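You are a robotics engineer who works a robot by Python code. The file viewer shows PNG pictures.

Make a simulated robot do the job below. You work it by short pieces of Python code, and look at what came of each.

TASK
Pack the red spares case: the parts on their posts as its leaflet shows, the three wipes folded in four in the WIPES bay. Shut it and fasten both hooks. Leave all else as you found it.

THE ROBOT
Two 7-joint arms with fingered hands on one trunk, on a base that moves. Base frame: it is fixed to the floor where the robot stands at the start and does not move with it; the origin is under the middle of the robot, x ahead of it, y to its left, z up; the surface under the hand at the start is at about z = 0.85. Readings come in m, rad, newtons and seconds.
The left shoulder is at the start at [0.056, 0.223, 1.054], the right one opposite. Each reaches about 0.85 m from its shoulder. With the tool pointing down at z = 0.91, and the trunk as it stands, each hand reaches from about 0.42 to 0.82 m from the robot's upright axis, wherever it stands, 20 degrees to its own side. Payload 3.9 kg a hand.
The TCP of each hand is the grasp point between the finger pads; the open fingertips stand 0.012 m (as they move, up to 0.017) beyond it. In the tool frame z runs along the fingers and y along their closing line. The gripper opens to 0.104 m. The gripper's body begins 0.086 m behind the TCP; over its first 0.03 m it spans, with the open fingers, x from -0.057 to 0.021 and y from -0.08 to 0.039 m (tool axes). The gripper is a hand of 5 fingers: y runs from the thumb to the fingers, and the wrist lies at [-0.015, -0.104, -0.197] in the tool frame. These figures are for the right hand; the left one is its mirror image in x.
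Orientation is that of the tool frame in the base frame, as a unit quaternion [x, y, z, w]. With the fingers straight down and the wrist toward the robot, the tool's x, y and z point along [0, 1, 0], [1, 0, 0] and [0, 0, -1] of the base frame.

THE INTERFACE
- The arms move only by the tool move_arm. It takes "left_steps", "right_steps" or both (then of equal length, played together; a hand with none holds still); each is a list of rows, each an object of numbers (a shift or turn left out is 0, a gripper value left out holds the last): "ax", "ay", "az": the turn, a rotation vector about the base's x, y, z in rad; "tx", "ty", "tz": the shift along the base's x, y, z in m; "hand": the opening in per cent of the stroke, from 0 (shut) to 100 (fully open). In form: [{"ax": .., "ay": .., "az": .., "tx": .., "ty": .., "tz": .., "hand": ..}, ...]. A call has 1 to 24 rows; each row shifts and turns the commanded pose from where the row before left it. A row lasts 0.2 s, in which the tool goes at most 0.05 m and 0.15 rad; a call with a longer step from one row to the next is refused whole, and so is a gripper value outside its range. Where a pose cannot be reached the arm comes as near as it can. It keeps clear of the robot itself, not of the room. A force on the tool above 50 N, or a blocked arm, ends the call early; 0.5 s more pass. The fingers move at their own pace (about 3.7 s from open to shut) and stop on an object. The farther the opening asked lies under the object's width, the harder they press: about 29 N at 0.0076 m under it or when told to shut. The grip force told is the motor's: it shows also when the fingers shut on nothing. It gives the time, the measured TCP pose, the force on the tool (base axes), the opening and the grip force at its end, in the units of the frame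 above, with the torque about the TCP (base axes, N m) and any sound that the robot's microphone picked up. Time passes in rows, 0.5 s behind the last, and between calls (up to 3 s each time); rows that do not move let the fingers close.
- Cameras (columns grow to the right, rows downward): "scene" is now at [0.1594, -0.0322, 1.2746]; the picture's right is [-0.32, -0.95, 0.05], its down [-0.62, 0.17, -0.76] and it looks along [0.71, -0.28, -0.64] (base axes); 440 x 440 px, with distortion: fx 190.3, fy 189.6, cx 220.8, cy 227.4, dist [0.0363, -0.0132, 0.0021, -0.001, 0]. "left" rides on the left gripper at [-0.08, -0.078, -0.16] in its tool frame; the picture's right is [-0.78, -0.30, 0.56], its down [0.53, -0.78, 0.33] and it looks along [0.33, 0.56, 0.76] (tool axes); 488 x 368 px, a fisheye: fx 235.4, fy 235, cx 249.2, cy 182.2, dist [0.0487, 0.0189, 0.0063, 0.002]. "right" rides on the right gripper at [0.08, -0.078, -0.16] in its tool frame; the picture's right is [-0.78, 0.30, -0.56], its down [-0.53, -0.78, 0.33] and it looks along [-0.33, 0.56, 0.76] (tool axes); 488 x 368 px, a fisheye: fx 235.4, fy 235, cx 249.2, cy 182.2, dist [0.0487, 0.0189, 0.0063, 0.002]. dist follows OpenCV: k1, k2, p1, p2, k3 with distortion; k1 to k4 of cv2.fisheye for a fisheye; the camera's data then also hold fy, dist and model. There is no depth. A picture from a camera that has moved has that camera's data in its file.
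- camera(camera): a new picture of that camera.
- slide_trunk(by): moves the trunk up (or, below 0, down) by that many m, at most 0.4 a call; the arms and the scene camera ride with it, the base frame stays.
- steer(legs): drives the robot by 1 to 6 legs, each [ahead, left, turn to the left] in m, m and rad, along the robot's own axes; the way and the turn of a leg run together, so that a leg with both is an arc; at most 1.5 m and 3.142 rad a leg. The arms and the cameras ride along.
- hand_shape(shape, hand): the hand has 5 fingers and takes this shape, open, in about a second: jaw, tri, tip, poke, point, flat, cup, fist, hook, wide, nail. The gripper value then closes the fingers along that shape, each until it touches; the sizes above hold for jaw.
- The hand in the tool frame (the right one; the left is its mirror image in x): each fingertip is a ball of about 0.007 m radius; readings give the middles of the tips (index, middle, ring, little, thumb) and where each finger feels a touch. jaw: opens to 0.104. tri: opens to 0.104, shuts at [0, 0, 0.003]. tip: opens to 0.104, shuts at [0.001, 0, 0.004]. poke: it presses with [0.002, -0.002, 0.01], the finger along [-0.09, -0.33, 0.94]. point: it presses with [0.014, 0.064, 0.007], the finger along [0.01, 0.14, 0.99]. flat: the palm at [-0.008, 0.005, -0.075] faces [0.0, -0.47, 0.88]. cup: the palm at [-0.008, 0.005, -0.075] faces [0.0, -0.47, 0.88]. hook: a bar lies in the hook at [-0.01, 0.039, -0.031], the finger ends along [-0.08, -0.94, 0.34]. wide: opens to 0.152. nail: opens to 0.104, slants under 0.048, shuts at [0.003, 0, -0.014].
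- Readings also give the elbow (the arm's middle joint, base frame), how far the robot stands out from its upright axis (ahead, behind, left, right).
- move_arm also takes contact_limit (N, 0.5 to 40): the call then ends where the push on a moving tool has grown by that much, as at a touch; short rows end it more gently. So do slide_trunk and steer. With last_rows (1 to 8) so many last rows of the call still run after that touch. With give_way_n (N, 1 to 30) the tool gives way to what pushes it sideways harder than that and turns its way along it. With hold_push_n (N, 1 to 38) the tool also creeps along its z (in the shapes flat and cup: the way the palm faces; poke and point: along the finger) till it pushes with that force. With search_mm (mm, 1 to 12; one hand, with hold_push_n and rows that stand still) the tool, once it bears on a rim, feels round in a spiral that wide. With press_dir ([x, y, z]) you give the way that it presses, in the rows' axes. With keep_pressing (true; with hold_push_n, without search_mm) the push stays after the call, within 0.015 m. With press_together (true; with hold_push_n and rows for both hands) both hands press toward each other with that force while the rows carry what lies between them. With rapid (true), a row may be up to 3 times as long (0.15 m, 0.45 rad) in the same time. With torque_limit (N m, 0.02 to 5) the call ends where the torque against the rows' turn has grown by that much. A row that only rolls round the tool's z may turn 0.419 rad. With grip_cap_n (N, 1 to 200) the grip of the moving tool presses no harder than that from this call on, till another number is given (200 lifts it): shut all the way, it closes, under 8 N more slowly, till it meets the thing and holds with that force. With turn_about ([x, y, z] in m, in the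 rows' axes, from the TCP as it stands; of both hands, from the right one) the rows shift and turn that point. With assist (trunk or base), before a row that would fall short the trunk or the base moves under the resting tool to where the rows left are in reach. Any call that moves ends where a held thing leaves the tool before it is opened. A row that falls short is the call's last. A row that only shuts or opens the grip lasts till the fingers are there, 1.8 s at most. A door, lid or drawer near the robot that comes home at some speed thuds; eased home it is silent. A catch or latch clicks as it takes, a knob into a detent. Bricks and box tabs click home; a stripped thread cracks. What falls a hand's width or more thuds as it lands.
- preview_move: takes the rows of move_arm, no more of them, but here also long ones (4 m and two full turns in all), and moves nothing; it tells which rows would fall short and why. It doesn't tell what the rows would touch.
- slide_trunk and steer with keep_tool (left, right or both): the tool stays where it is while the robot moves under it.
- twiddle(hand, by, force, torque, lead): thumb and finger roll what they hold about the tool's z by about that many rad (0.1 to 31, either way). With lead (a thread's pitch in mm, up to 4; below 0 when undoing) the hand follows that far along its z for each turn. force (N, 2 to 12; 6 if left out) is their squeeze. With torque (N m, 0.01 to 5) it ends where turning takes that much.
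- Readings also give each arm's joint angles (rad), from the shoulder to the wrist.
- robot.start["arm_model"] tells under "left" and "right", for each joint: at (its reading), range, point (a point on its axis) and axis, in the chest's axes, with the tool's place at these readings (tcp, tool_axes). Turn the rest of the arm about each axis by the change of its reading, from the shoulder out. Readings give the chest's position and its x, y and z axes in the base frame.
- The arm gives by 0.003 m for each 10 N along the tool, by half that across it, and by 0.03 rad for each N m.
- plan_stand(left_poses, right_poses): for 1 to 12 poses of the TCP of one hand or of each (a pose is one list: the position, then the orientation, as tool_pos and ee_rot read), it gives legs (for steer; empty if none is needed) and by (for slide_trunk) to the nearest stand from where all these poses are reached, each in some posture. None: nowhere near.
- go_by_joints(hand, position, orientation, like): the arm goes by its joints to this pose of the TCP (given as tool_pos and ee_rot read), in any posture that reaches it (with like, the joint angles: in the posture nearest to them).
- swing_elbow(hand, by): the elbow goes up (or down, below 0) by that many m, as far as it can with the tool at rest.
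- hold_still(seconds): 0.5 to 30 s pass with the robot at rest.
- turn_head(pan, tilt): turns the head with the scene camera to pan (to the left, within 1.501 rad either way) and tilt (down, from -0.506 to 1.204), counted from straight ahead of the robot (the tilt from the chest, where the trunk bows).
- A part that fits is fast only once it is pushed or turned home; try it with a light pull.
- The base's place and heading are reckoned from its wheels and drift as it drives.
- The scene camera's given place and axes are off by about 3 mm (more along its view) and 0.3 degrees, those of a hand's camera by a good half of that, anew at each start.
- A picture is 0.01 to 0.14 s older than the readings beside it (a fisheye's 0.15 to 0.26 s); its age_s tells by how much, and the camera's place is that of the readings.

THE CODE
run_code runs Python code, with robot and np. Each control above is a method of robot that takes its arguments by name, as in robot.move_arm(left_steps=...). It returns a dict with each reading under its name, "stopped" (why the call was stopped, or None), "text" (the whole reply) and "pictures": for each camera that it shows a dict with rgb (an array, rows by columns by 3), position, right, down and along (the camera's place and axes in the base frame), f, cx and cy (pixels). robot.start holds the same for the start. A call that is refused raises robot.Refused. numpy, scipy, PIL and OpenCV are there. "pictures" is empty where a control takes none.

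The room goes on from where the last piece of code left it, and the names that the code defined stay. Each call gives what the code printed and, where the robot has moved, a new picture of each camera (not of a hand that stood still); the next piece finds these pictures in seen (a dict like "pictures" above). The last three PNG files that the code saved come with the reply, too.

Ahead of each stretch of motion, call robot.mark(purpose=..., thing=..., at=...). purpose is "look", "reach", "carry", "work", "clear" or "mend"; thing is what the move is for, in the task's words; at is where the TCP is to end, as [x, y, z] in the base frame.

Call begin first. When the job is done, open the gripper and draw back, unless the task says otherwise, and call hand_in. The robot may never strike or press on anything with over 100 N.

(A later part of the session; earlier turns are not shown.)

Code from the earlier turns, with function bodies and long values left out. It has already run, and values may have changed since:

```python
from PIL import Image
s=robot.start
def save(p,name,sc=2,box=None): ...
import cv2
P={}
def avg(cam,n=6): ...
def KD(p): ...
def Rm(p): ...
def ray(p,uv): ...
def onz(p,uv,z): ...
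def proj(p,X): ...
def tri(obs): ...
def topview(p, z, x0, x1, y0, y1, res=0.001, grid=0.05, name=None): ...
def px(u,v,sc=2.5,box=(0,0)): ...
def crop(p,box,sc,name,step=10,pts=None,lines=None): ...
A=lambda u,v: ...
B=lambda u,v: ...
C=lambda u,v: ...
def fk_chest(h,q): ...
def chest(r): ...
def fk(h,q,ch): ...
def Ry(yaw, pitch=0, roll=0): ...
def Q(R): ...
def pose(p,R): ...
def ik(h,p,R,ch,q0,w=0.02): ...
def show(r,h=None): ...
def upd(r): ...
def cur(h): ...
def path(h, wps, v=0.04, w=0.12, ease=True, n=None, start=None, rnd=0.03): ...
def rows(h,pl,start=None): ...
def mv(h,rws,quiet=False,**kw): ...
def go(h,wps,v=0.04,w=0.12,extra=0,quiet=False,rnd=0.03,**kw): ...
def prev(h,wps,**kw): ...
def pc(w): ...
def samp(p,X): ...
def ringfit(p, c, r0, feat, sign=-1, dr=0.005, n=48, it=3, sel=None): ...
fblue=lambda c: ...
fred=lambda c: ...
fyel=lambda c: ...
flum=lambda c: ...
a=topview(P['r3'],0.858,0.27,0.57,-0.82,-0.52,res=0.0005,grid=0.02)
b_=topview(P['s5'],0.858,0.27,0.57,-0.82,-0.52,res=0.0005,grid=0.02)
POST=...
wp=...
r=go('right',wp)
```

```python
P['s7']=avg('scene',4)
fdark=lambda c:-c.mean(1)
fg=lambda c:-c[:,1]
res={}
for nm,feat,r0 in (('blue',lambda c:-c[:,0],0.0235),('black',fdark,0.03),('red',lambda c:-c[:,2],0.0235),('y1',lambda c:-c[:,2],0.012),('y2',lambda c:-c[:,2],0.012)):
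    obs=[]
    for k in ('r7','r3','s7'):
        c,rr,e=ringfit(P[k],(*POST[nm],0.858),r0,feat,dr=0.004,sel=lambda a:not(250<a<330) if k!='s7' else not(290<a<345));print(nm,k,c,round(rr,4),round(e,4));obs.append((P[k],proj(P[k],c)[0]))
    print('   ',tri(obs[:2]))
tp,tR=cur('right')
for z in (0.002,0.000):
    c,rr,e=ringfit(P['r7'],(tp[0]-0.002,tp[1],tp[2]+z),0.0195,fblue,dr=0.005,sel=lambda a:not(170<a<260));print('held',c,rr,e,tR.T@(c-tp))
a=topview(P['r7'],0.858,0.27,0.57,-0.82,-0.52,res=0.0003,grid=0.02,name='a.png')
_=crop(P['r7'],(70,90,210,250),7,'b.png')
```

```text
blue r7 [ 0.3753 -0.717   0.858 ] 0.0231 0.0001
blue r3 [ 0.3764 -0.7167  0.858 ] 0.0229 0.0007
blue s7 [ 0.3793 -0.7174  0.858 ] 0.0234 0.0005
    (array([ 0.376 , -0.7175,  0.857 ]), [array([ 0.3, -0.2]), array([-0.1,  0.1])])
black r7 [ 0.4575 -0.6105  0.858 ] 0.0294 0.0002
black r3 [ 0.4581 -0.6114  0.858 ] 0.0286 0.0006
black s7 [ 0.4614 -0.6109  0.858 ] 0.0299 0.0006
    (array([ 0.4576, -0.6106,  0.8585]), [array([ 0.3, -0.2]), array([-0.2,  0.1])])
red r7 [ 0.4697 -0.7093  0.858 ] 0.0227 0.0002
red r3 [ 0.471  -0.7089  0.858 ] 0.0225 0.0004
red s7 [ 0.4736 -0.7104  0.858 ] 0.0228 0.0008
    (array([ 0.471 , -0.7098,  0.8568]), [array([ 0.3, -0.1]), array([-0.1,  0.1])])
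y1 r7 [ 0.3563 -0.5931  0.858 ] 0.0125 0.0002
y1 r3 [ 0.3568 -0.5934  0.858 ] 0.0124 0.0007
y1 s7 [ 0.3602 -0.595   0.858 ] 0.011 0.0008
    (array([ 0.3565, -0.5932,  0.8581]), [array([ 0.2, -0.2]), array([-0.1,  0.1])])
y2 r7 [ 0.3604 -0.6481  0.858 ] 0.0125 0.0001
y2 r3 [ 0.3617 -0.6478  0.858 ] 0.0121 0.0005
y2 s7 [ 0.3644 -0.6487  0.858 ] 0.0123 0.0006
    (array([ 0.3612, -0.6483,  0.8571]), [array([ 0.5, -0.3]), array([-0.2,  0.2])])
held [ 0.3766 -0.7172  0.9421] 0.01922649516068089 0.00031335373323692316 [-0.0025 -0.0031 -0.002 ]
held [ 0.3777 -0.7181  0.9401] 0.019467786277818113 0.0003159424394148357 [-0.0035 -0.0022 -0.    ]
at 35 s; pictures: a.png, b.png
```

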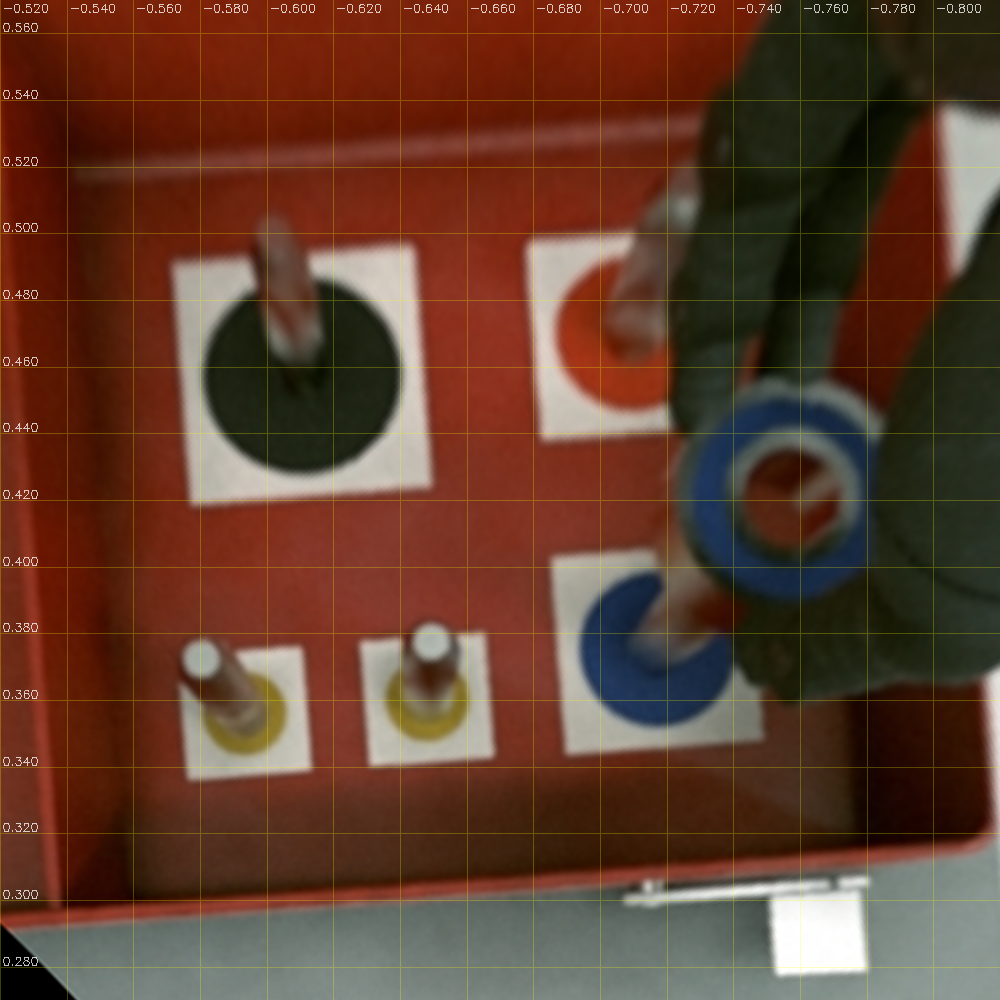

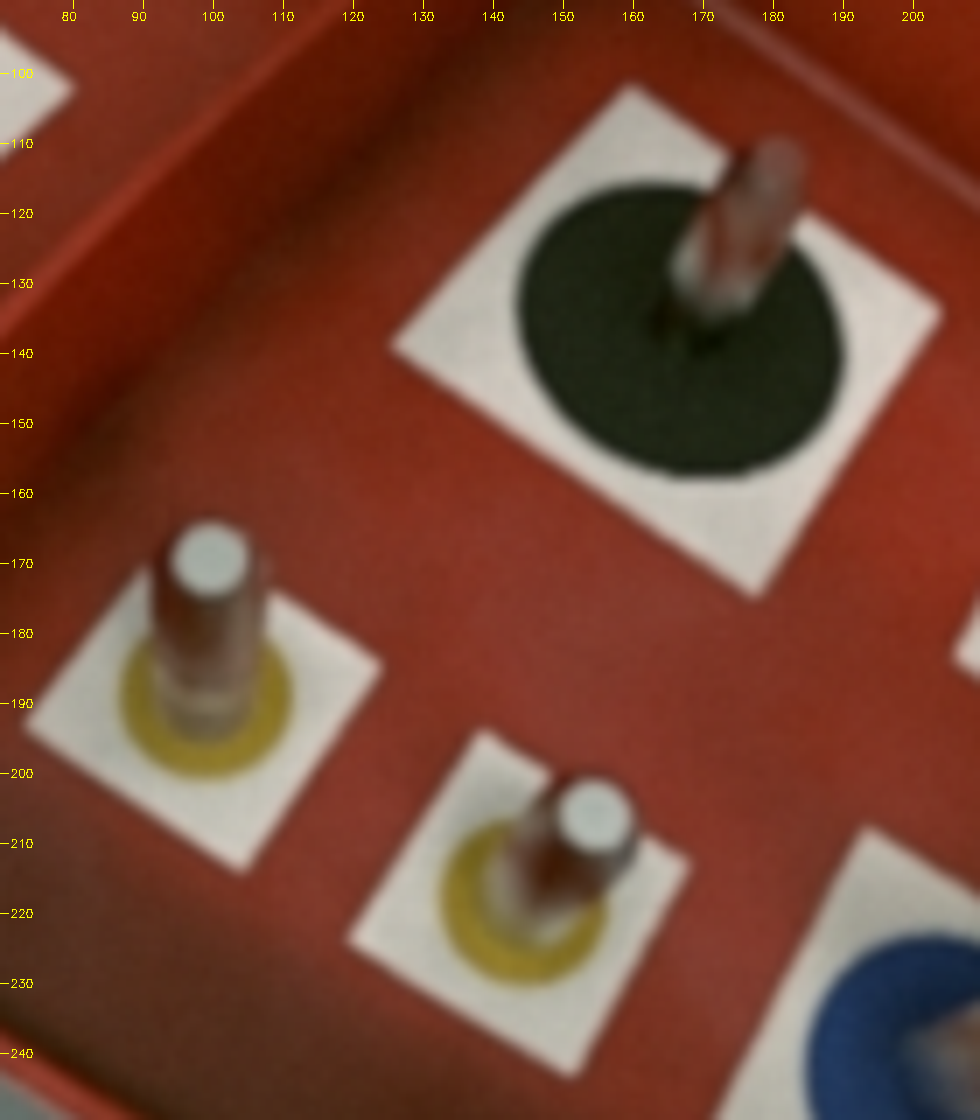

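```python
POST={'blue':np.array([0.3758,-0.7173]),'red':np.array([0.4703,-0.7096]),'black':np.array([0.4576,-0.6106]),'y1':np.array([0.3564,-0.5932]),'y2':np.array([0.3607,-0.6482])}
r=mv('right',[{'tx':-0.0004,'ty':-0.0003,'tz':-0.005}]+[{'tz':-0.005}]*14,contact_limit=3.5)
print(r['right_fingertips'],r['right_torque'])
```

```text
{'time': 38.6, 'stopped': "stopped in row 15 (right hand): the force on the tool changed by as much as was asked; the commanded pose now lies on the row's line, as far along as the tool got", 'right_tool_pos': [0.379, -0.7154, 0.8702], 'right_ee_rot': [0.672, 0.741, 0.003, 0.0], 'right_force': [0.2, -0.2, 0.1], 'right_grip_width': 0.0353, 'right_gripper_force': 14.6, 'right_joint angles': [1.004, 1.648, -1.604, 1.922, 1.012, -0.374, 0.525], 'right_elbow': [0.032, -0.801, 1.237]}
  >> right_touch: [[0.007, 0.0182, 0.004], [-0.0066, 0.021, 0.0042], -, -, [0.0002, -0.0241, 0.0028]]
  >> right joints allow a turn about the tool's z of: [0.0, 0.0]
  >> stopped in row 15 (right hand): the force on the tool changed by as much as was asked; the commanded pose now lies on the row's line, as far along as the tool got
[[0.0086, 0.0219, 0.0036], [-0.0079, 0.0254, 0.0038], [-0.0257, -0.0041, -0.0651], [-0.037, -0.005, -0.0694], [0.0014, -0.0286, 0.0036]] [0.0, -0.03, 0.01]
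at 39 s; pictures: scene, right
```

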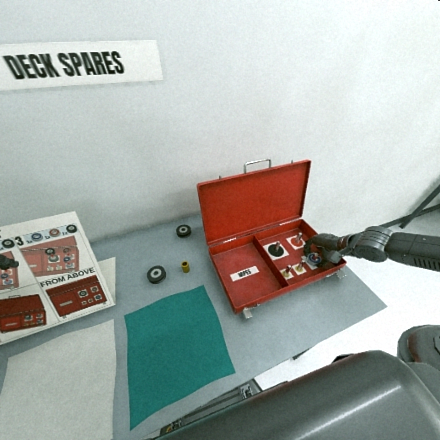

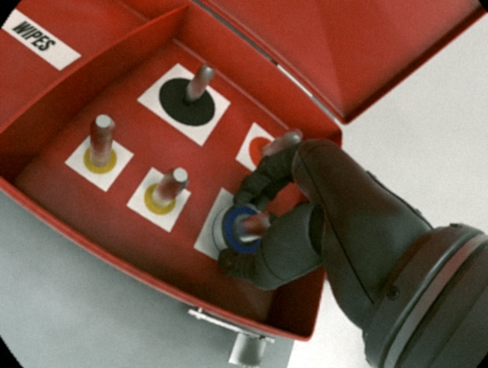

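```python
P['r8']=seen['right']
robot.mark(purpose='clear',thing='blue bearing',at=[0.379,-0.715,0.95])
r=mv('right',[{'hand':pc(0.056)},{'tz':0.01},{'tz':0.025},{'tz':0.035}],quiet=True)
print(r['right_force'],r['right_grip_width'],r['stopped'])
robot.mark(purpose='reach',thing='black sheave',at=[0.487,-0.167,0.8645])
wp=[((0.39,-0.62,0.975),Ry(8),pc(0.08)),((0.45,-0.28,0.965),Ry(20)),((0.485,-0.168,0.92),Ry(20))]
r=go('right',wp)
P['r9']=avg('right',3)
c,rr,e=ringfit(P['r9'],(0.487,-0.167,0.8725),0.017,flum,dr=0.006);print(c,rr,e)
P['s8']=avg('scene',3)
_=crop(P['s8'],(250,225,340,290),12,'c.png')
```

```text
[0.0, -0.1, -0.4] 0.0565 None
{'time': 45.3, 'stopped': None, 'right_tool_pos': [0.4864, -0.1692, 0.9205], 'right_ee_rot': [0.575, 0.818, -0.004, -0.001], 'right_force': [0.0, -0.1, -0.1], 'right_grip_width': 0.0817, 'right_gripper_force': 0.0, 'right_joint angles': [1.185, 0.19, -1.484, 1.682, 0.606, -1.346, 1.164], 'right_elbow': [0.341, -0.518, 1.112]}
  >> right joints allow a turn about the tool's z of: [1.92, -2.443]
[ 0.4864 -0.167   0.8725] 0.01717094791921374 0.00011239163511331078
at 45 s; pictures: scene, right, c.png
```

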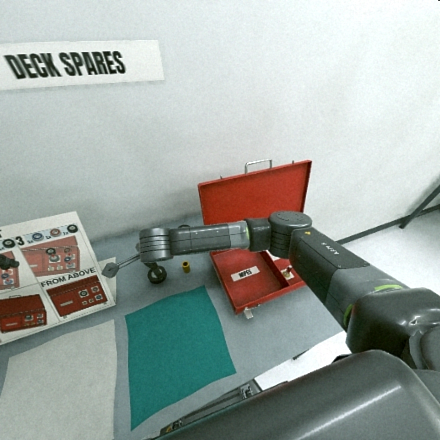

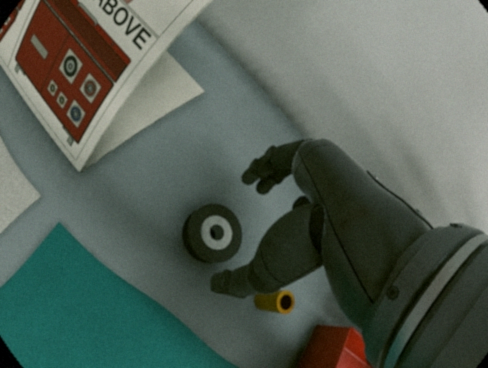

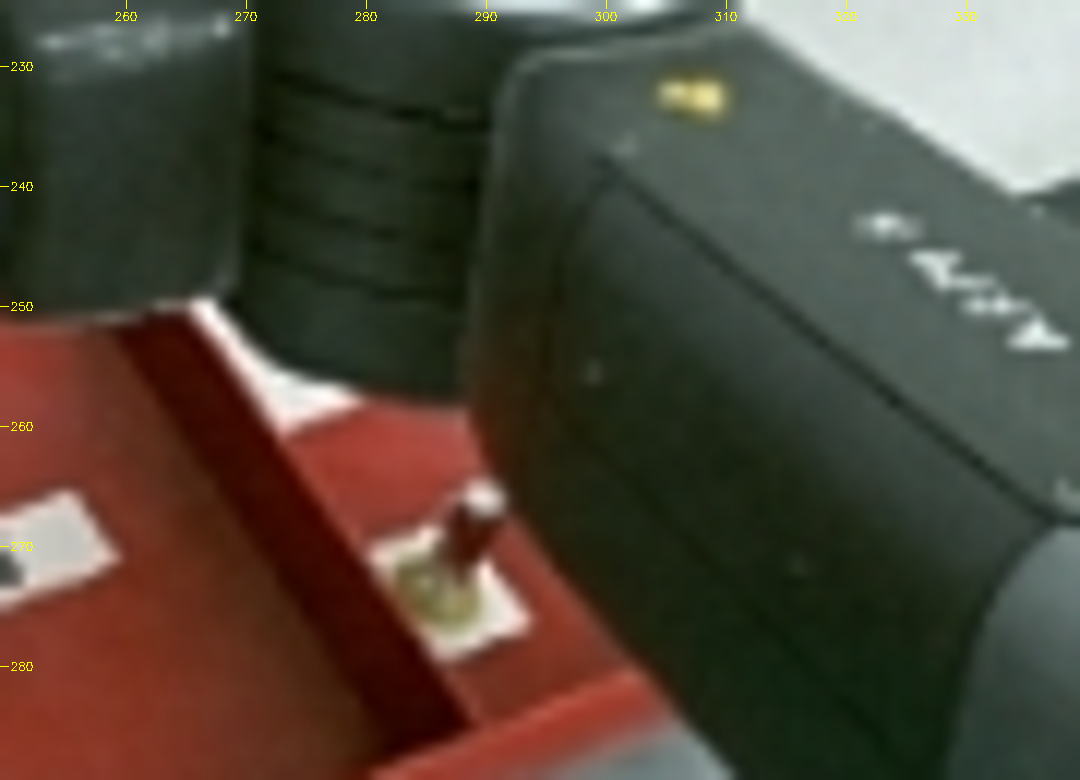

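```python
def tcp_for(xy,R,off=(-0.001,-0.002)):
    return np.array(xy)-(R@np.array([off[0],off[1],0]))[:2]
b=tcp_for((0.4868,-0.167),Ry(20))
r=go('right',[((*b,0.89),Ry(20)),((*b,0.8648),None)],v=0.02,quiet=True)
r=mv('right',[{'hand':pc(0.066)},{'hand':0},{'hand':0},{'hand':0}],grip_cap_n=15);print(r['right_fingertips'])
```

```text
{'time': 49.1, 'stopped': None, 'right_tool_pos': [0.4882, -0.165, 0.8641], 'right_ee_rot': [0.575, 0.818, 0.0, -0.002], 'right_force': [0.2, 0.0, -0.1], 'right_grip_width': 0.0497, 'right_gripper_force': 15.1, 'right_joint angles': [1.105, 0.171, -1.546, 1.59, 0.513, -1.234, 1.187], 'right_elbow': [0.33, -0.512, 1.086]}
  >> right_touch: [[0.0088, 0.0257, 0.0037], [-0.0065, 0.0286, 0.0034], -, -, [-0.0016, -0.0293, 0.0031]]
  >> right joints allow a turn about the tool's z of: [1.571, -2.269]
[[0.0097, 0.0294, 0.0039], [-0.0083, 0.0336, 0.0036], [-0.025, -0.0064, -0.063], [-0.0367, -0.0059, -0.0676], [0.0001, -0.0342, 0.0031]]
at 49 s; pictures: scene, right
```

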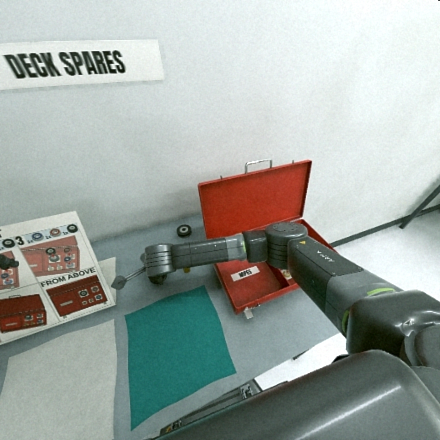

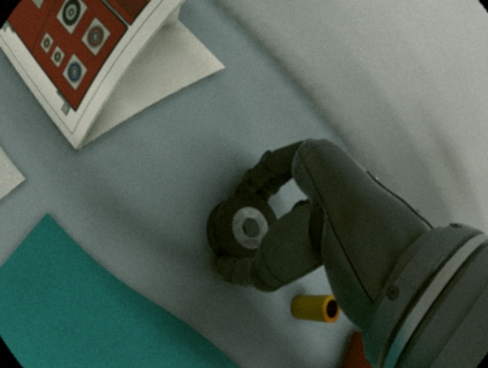

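```python
def planeview(p,o,eu,ev,u0,u1,v0,v1,res=0.0003,grid=0.01,name=None):
    us=np.arange(u0,u1,res);vs=np.arange(v1,v0,-res);U,V=np.meshgrid(us,vs)
    X=np.array(o)+U.reshape(-1,1)*np.array(eu)+V.reshape(-1,1)*np.array(ev)
    uv=proj(p,X).astype(np.float32)
    im=np.ascontiguousarray(cv2.remap(p['rgb'],uv[:,0].reshape(U.shape),uv[:,1].reshape(U.shape),cv2.INTER_CUBIC));ov=im.copy()
    if grid:
        for v in np.arange(np.ceil(v0/grid)*grid,v1,grid):
            k=int(round((v1-v)/res));cv2.line(ov,(0,k),(im.shape[1],k),(255,255,0),1);cv2.putText(im,'%d'%round(v*1000),(2,k-2),0,0.38,(255,255,255),1)
        for u in np.arange(np.ceil(u0/grid)*grid,u1,grid):
            k=int(round((u-u0)/res));cv2.line(ov,(k,0),(k,im.shape[0]),(255,255,0),1);cv2.putText(im,'%d'%round(u*1000),(k+2,12),0,0.38,(255,255,255),1)
        im=cv2.addWeighted(im,0.8,ov,0.2,0)
    if name: Image.fromarray(im).save(name)
    return im
def bright(p,g=0.55):
    q=dict(p);q['rgb']=(255*(p['rgb']/255.)**g).astype(np.uint8);return q
P['r10']=avg('right',3)
tp,tR=cur('right')
a=planeview(bright(P['r10']),tp+tR[:,0]*0.009,tR[:,1],-tR[:,2],-0.08,0.09,-0.02,0.12)
b_=planeview(P['s0'],s['right_tool_pos'],[1,0,0],[0,0,1],-0.08,0.09,-0.02,0.12)
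Image.fromarray(np.hstack([a,b_])).save('a.png')
```

```text
at 49 s; pictures: a.png
```

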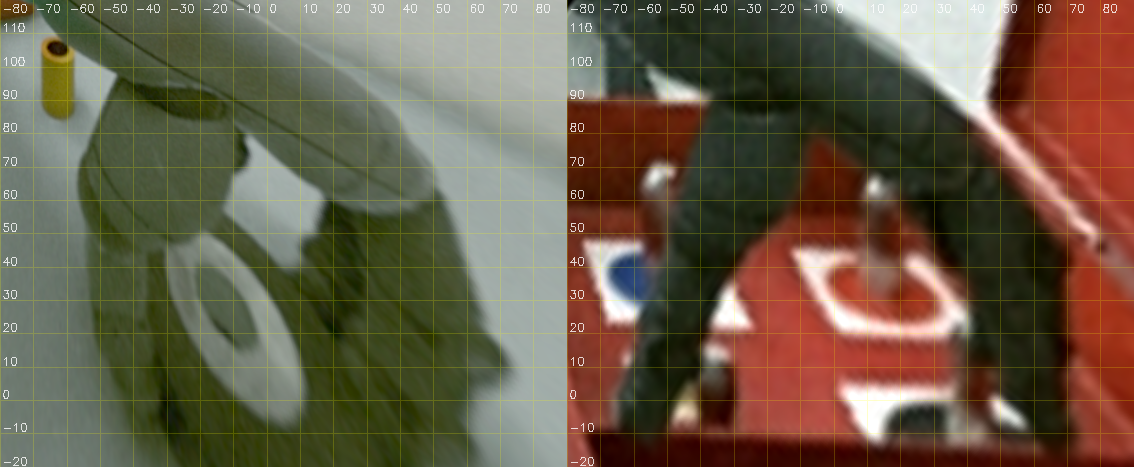

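```python
def held(p,feat,r0,ztop,sel=None,dr=0.005,sign=-1):
    tp,tR=cur('right');c0=tp+tR@np.array([-0.001,-0.002,-ztop])
    yaw=np.degrees(np.arctan2(tR[1,1],tR[0,1]))
    c,rr,e=ringfit(p,c0,r0,feat,dr=dr,sign=sign,sel=(lambda a:not(170<(a-yaw)%360<260)) if sel is None else sel)
    print('held',c,round(rr,4),round(e,4),'tool',tR.T@(c-tp));return c
c=held(P['r10'],flum,0.0172,0.0084)
robot.mark(purpose='carry',thing='black sheave',at=[0.458,-0.61,0.872])
b=tcp_for(POST['black'],Ry(35))
wp=[((0.485,-0.167,0.93),None),((0.44,-0.28,0.97),Ry(22)),((0.44,-0.55,0.965),Ry(33)),((*b,0.95),Ry(35)),((*b,0.935),Ry(35))]
r=go('right',wp);print(r['right_fingertips'])
P['r11']=avg('right',3)
c=held(P['r11'],flum,0.0172,0.0084)
_=crop(bright(P['r11'],0.7),(150,120,330,320),5,'a.png',pts=[(*POST['black'],z) for z in (0.858,0.88,0.905)]+[c])
print(ringfit(P['r11'],(*POST['y2'],0.858),0.0125,lambda c:-c[:,2],dr=0.004))
```

```text
held [ 0.4864 -0.1677  0.8725] 0.017 0.0001 tool [-0.0019 -0.0026 -0.0084]
{'time': 53.4, 'stopped': None, 'right_tool_pos': [0.4585, -0.6085, 0.9355], 'right_ee_rot': [0.462, 0.887, 0.002, 0.001], 'right_force': [0.0, -0.2, -1.1], 'right_grip_width': 0.0493, 'right_gripper_force': 14.9, 'right_joint angles': [1.121, 1.395, -1.377, 1.85, 1.564, -0.705, -0.23], 'right_elbow': [0.108, -0.793, 1.204]}
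  >> right_touch: [[0.0083, 0.0258, 0.004], [-0.0072, 0.0286, 0.0043], -, -, [-0.0009, -0.0287, 0.003]]
  >> right joints allow a turn about the tool's z of: [2.793, -2.967]
[[0.0097, 0.0294, 0.0039], [-0.0083, 0.0336, 0.0036], [-0.0252, -0.0036, -0.0652], [-0.0371, -0.0062, -0.0709], [0.0001, -0.0342, 0.0031]]
held [ 0.457  -0.6115  0.9439] 0.017 0.0002 tool [-0.0016 -0.0029 -0.0084]
(array([ 0.3601, -0.6482,  0.858 ]), np.float64(0.01244293379453896), np.float64(0.00015876741868111818))
at 53 s; pictures: scene, right, a.png
```

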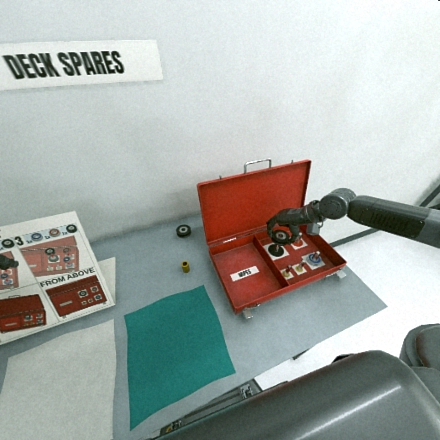

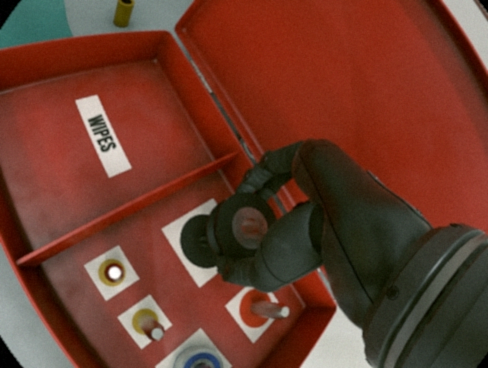

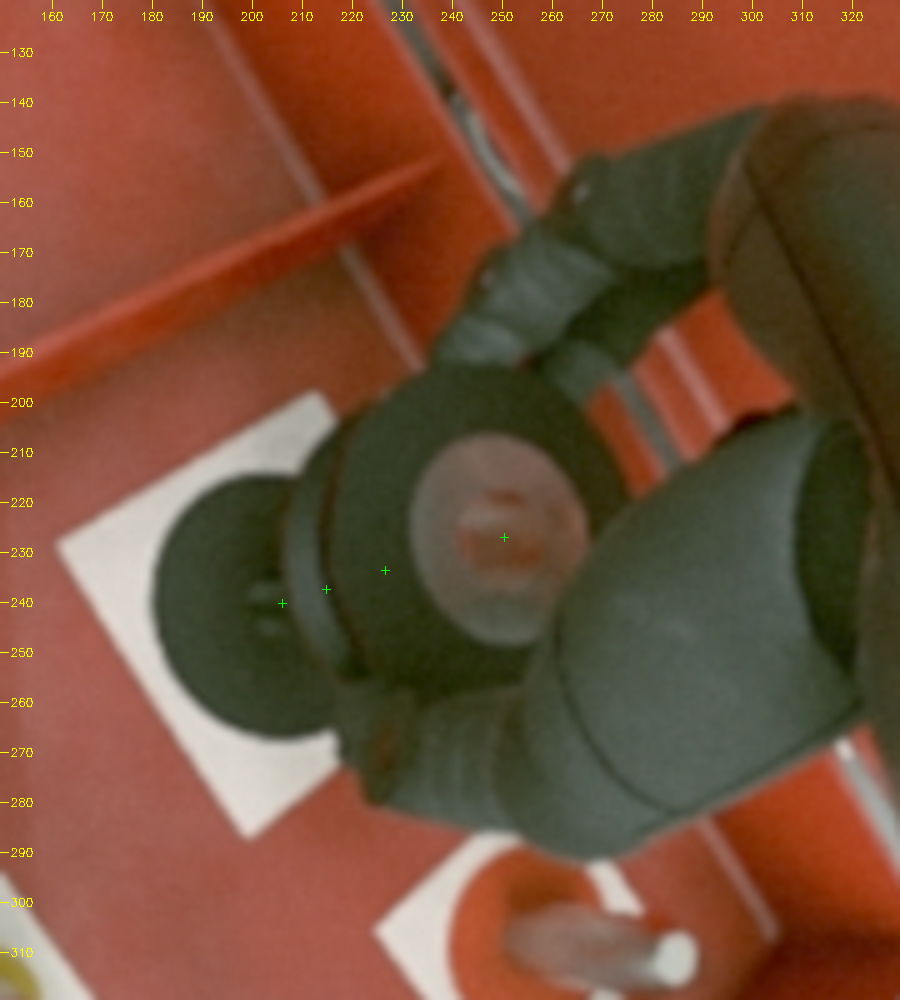

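```python
r=mv('right',[{'tx':0.0005,'ty':0.0008,'tz':-0.005}]+[{'tz':-0.005}]*13,contact_limit=4)
print(r['right_fingertips'],r['right_torque'])
```

```text
{'time': 56.9, 'stopped': "stopped in row 14 (right hand): the force on the tool changed by as much as was asked; the commanded pose now lies on the row's line, as far along as the tool got", 'right_tool_pos': [0.4589, -0.6079, 0.8707], 'right_ee_rot': [0.459, 0.889, 0.002, 0.001], 'right_force': [-0.1, 0.2, 0.2], 'right_grip_width': 0.0493, 'right_gripper_force': 15.3, 'right_joint angles': [1.051, 1.325, -1.48, 1.758, 1.539, -0.546, -0.283], 'right_elbow': [0.124, -0.787, 1.187]}
  >> right_touch: [[0.0079, 0.0251, 0.0048], [-0.0064, 0.0276, 0.0021], -, -, [-0.0015, -0.03, 0.0027]]
  >> right joints allow a turn about the tool's z of: [0.0, -2.793]
  >> stopped in row 14 (right hand): the force on the tool changed by as much as was asked; the commanded pose now lies on the row's line, as far along as the tool got
[[0.0087, 0.0288, 0.004], [-0.0087, 0.032, 0.0039], [-0.0252, -0.0036, -0.0652], [-0.0371, -0.0062, -0.0709], [0.0003, -0.0355, 0.003]] [-0.01, 0.04, -0.01]
at 57 s; pictures: scene, right
```

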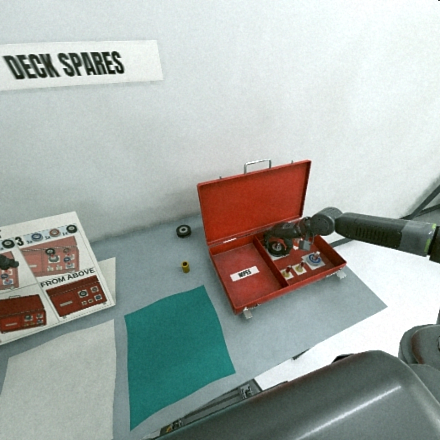

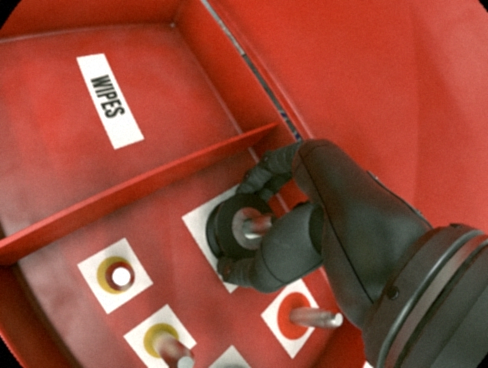

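```python
P['r12']=seen['right']
robot.mark(purpose='clear',thing='black sheave',at=[0.455,-0.605,0.95])
r=mv('right',[{'hand':pc(0.069)},{'tz':0.01},{'tz':0.025},{'tz':0.035}],quiet=True)
print(r['right_force'],r['right_grip_width'],r['stopped'])
robot.mark(purpose='reach',thing='lid handle',at=[0.6,-0.55,1.16])
wp=[((0.44,-0.60,1.02),Ry(20),pc(0.05)),((0.48,-0.565,1.17),Ry(4.2))]
r=go('right',wp)
P['r13']=avg('right',4);P['s9']=avg('scene',4)
_=crop(P['s7'],(185,145,355,325),6,'a.png')
save(P['r13'],'b.png',2.5)
```

```text
[0.2, -0.1, -0.1] 0.0677 None
{'time': 62.0, 'stopped': None, 'right_tool_pos': [0.4797, -0.5651, 1.1689], 'right_ee_rot': [0.681, 0.733, 0.002, -0.001], 'right_force': [0.1, -0.2, -0.1], 'right_grip_width': 0.0497, 'right_gripper_force': 0.0, 'right_joint angles': [1.602, 1.21, -1.152, 1.983, 1.351, -1.464, 0.668], 'right_elbow': [0.17, -0.774, 1.246]}
  >> right joints allow a turn about the tool's z of: [2.618, -2.793]
at 62 s; pictures: scene, right, a.png, b.png
```

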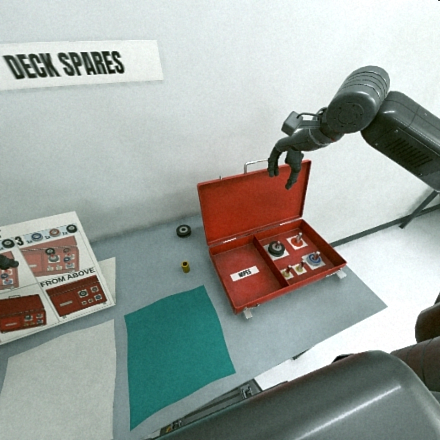

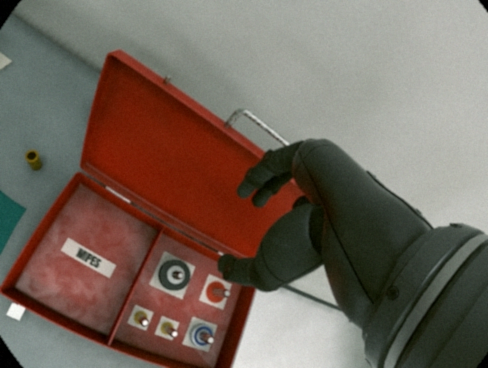

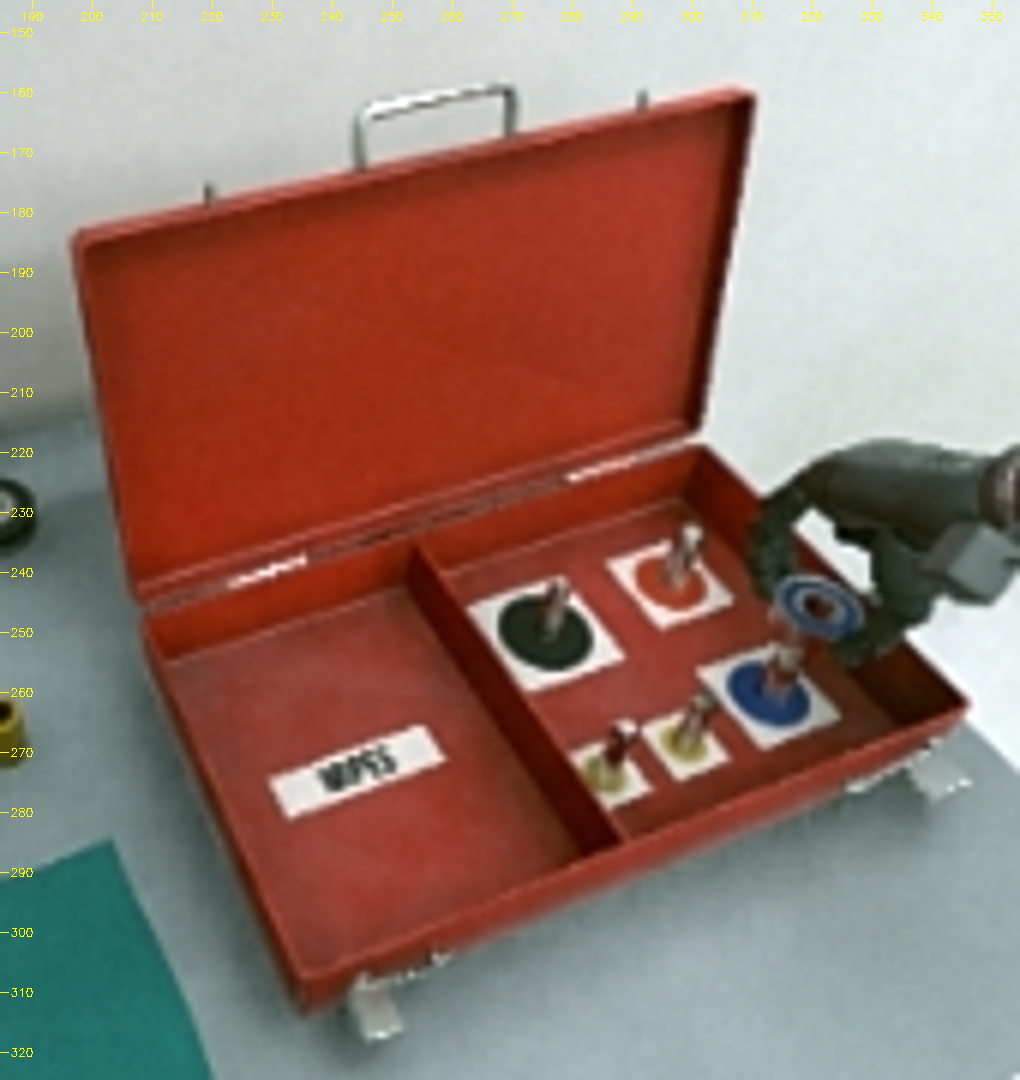

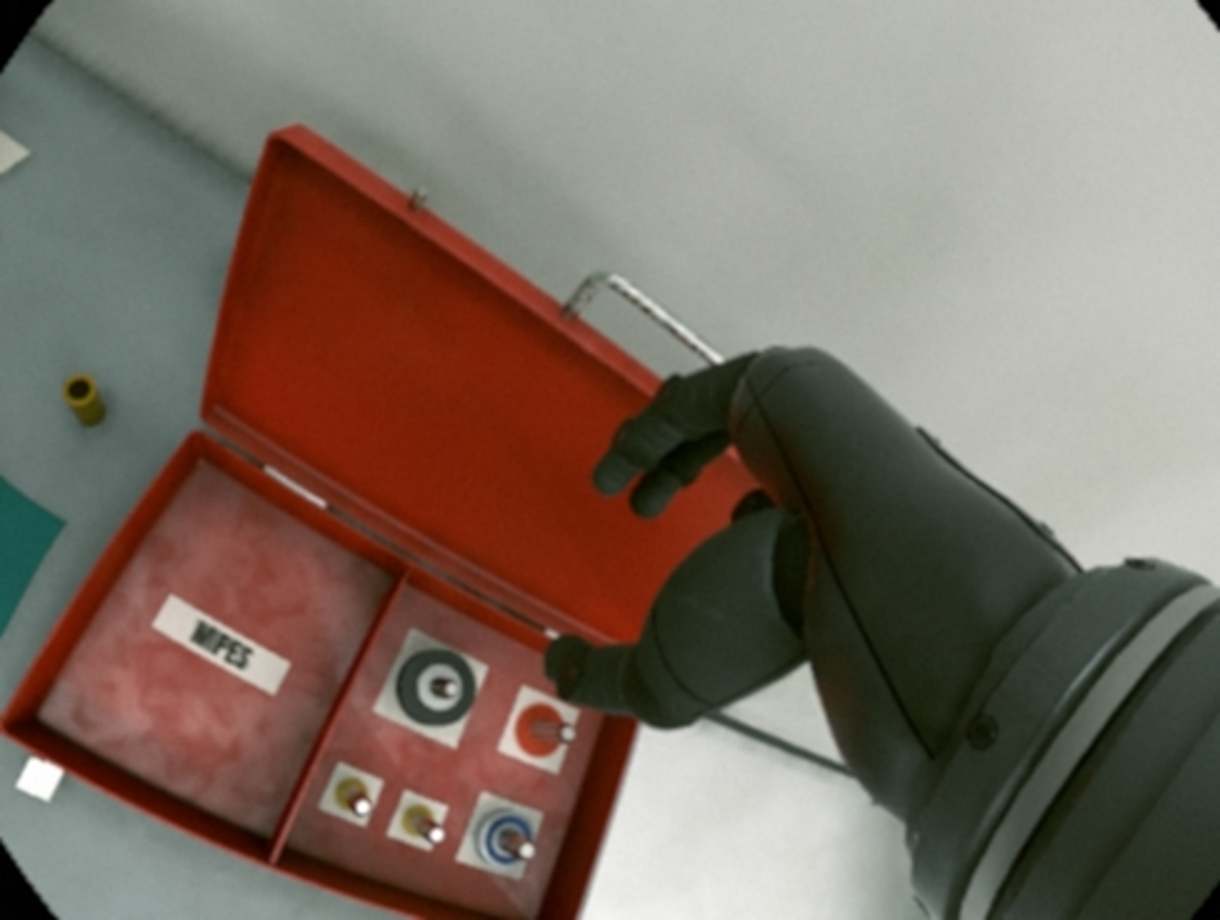

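```python
S7=lambda u,v:px(u,v,6,(185,145))
T=lambda *o:print(*[np.round(a,4) for a in tri(o)])
print('FL top');T((P['s7'],S7(303,978)),(P['r13'],C(3,728)))
print('BL top');T((P['s7'],S7(143,622)),(P['r13'],C(195,431)),(P['r11'],(168,32)))
print('lid rim TL');T((P['s7'],S7(80,246)),(P['r13'],C(272,137)))
print('lid top TL');T((P['s7'],S7(74,233)),(P['r13'],C(298,124)))
print('lid rim BL');T((P['s7'],S7(138,603)),(P['r13'],C(204,418)),(P['r11'],(176,30)))
print('handle L');T((P['s7'],S7(362,114)),(P['r13'],C(607,274)))
print('handle L foot');T((P['s7'],S7(361,170)),(P['r13'],C(568,316)))
print('pin L tip');T((P['s7'],S7(210,183)),(P['r13'],C(423,189)))
print('pin L foot');T((P['s7'],S7(210,205)),(P['r13'],C(412,207)))
print('lid rim TR');T((P['s7'],S7(755,97)),(P['r7'],(443,36)))
print('BR top');T((P['s7'],S7(703,446)),(P['r8'],(341,127)),(P['r11'],(336,312)))
print('FR top');T((P['s7'],S7(970,707)),(P['r8'],(311,339)),(P['r7'],(252,327)))
_=crop(P['r13'],(90,35,310,170),5,'a.png')
_=crop(P['r12'],(150,0,330,160),5,'b.png')
```

```text
FL top
[ 0.2843 -0.3776  0.9106] [[ 0.5  0.2]
 [-0.4 -1. ]]
BL top
[ 0.5063 -0.3597  0.909 ] [[ 0.2  0.3]
 [ 0.5 -0.4]
 [-0.  -0.5]]
lid rim TL
[ 0.5667 -0.3553  1.1323] [[ 0.3  0.4]
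 [ 0.3 -1.3]]
lid top TL
[ 0.5835 -0.3555  1.13  ] [[ 0.1  0.2]
 [ 0.2 -0.6]]
lid rim BL
[ 0.5166 -0.3598  0.9134] [[ 0.2  0.5]
 [ 0.6 -0.5]
 [ 0.3 -0.8]]
handle L
[ 0.5976 -0.5117  1.1615] [[ 0.1  0.2]
 [ 0.1 -0.6]]
handle L foot
[ 0.59   -0.5111  1.1338] [[ 0.2  0.2]
 [ 0.1 -0.9]]
pin L tip
[ 0.5835 -0.4258  1.1454] [[ 0.1  0.1]
 [ 0.1 -0.5]]
pin L foot
[ 0.5818 -0.4253  1.1341] [[ 0.1  0.1]
 [ 0.1 -0.5]]
lid rim TR
[ 0.5987 -0.7563  1.1325] [[-0.1  0. ]
 [ 0.2  0. ]]
BR top
[ 0.53   -0.7573  0.9157] [[ 0.8  0.5]
 [ 1.2  0.8]
 [ 0.4 -4. ]]
FR top
[ 0.3122 -0.7734  0.9165] [[ 0.4 -0.1]
 [-0.6 -0.3]
 [-0.7 -0.5]]
at 62 s; pictures: a.png, b.png
```

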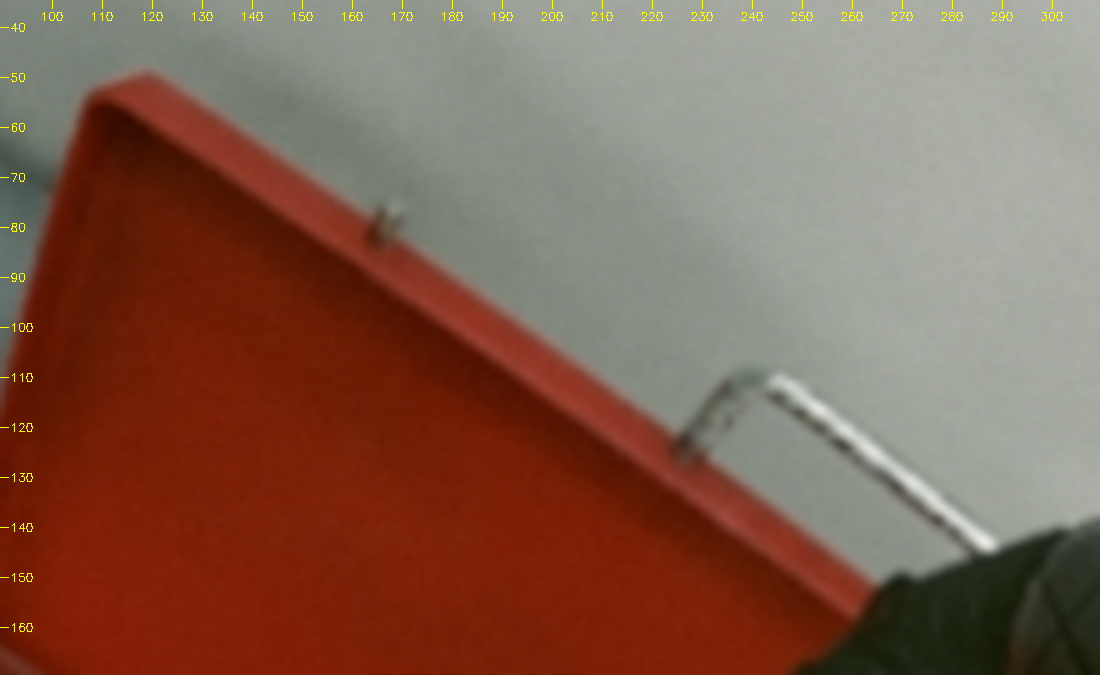

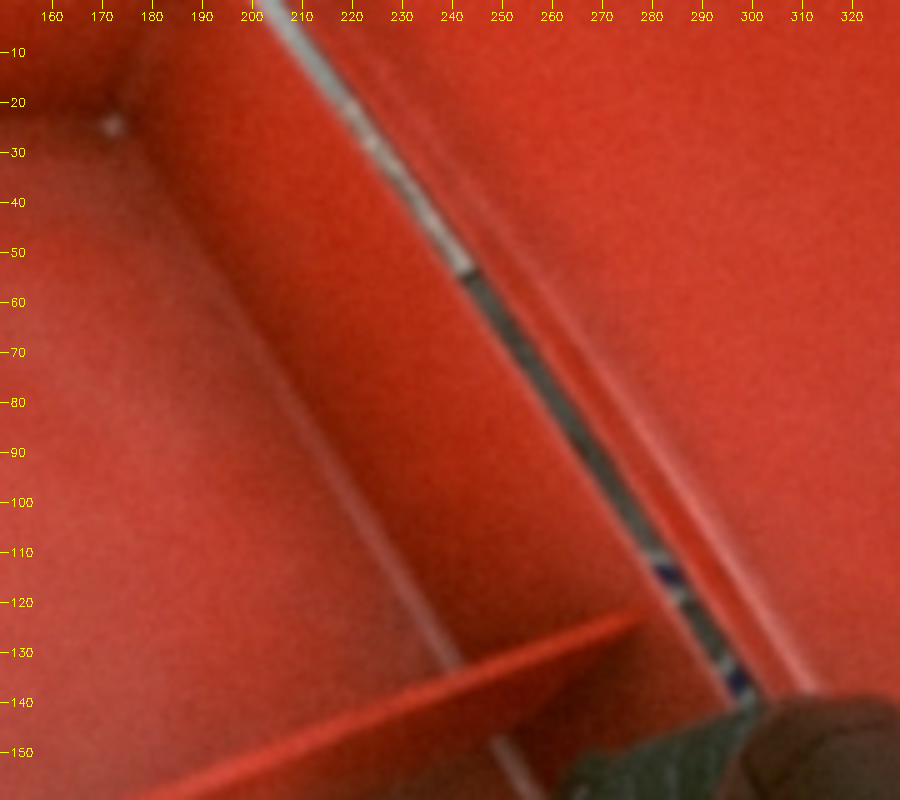

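```python
CASE={'o':np.array([0.2825,-0.3765]),'yaw':4.25}
CW,CD,CH=0.403,0.226,0.909
def cf(u,w,z):
    a=np.radians(CASE['yaw']);ew=np.array([np.cos(a),np.sin(a)]);eu=np.array([np.sin(a),-np.cos(a)])
    return np.r_[CASE['o']+u*eu+w*ew,z]
def tocf(X):
    a=np.radians(CASE['yaw']);ew=np.array([np.cos(a),np.sin(a)]);eu=np.array([np.sin(a),-np.cos(a)])
    d=np.array(X[:2])-CASE['o'];return np.array([d@eu,d@ew,X[2] if len(X)>2 else 0])
HW,HZ=0.230,0.909
def lidpt(u,rad,nrm,ang):
    a=np.radians(ang);return cf(u,HW-rad*np.cos(a)+nrm*np.sin(a),HZ+rad*np.sin(a)+nrm*np.cos(a))
BR,BN=0.261,0.013
def case_lines(ang):
    L=[[cf(0,0,CH),cf(CW,0,CH),cf(CW,CD,CH),cf(0,CD,CH),cf(0,0,CH)]]
    for n in (0,0.018): L.append([lidpt(0,0.004,n,ang),lidpt(0,HW,n,ang),lidpt(CW,HW,n,ang),lidpt(CW,0.004,n,ang),lidpt(0,0.004,n,ang)])
    L.append([lidpt(CW/2-0.043,HW,BN,ang),lidpt(CW/2-0.043,BR,BN,ang),lidpt(CW/2+0.043,BR,BN,ang),lidpt(CW/2+0.043,HW,BN,ang)])
    return L
_=crop(P['r13'],(0,30,330,368),3.3,'a.png',step=20,lines=case_lines(103))
_=crop(P['r7'],(0,0,488,368),2.3,'b.png',step=20,lines=case_lines(103))
_=crop(P['r1'],(60,0,420,350),3,'c.png',step=20,lines=case_lines(103))
print({k:tocf(v) for k,v in POST.items()})
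```

```text
{'blue': array([0.3468, 0.0678, 0.    ]), 'red': array([0.3461, 0.1626, 0.    ]), 'black': array([0.2464, 0.1573, 0.    ]), 'y1': array([0.2216, 0.0576, 0.    ]), 'y2': array([0.2767, 0.0578, 0.    ])}
at 62 s; pictures: a.png, b.png, c.png
```

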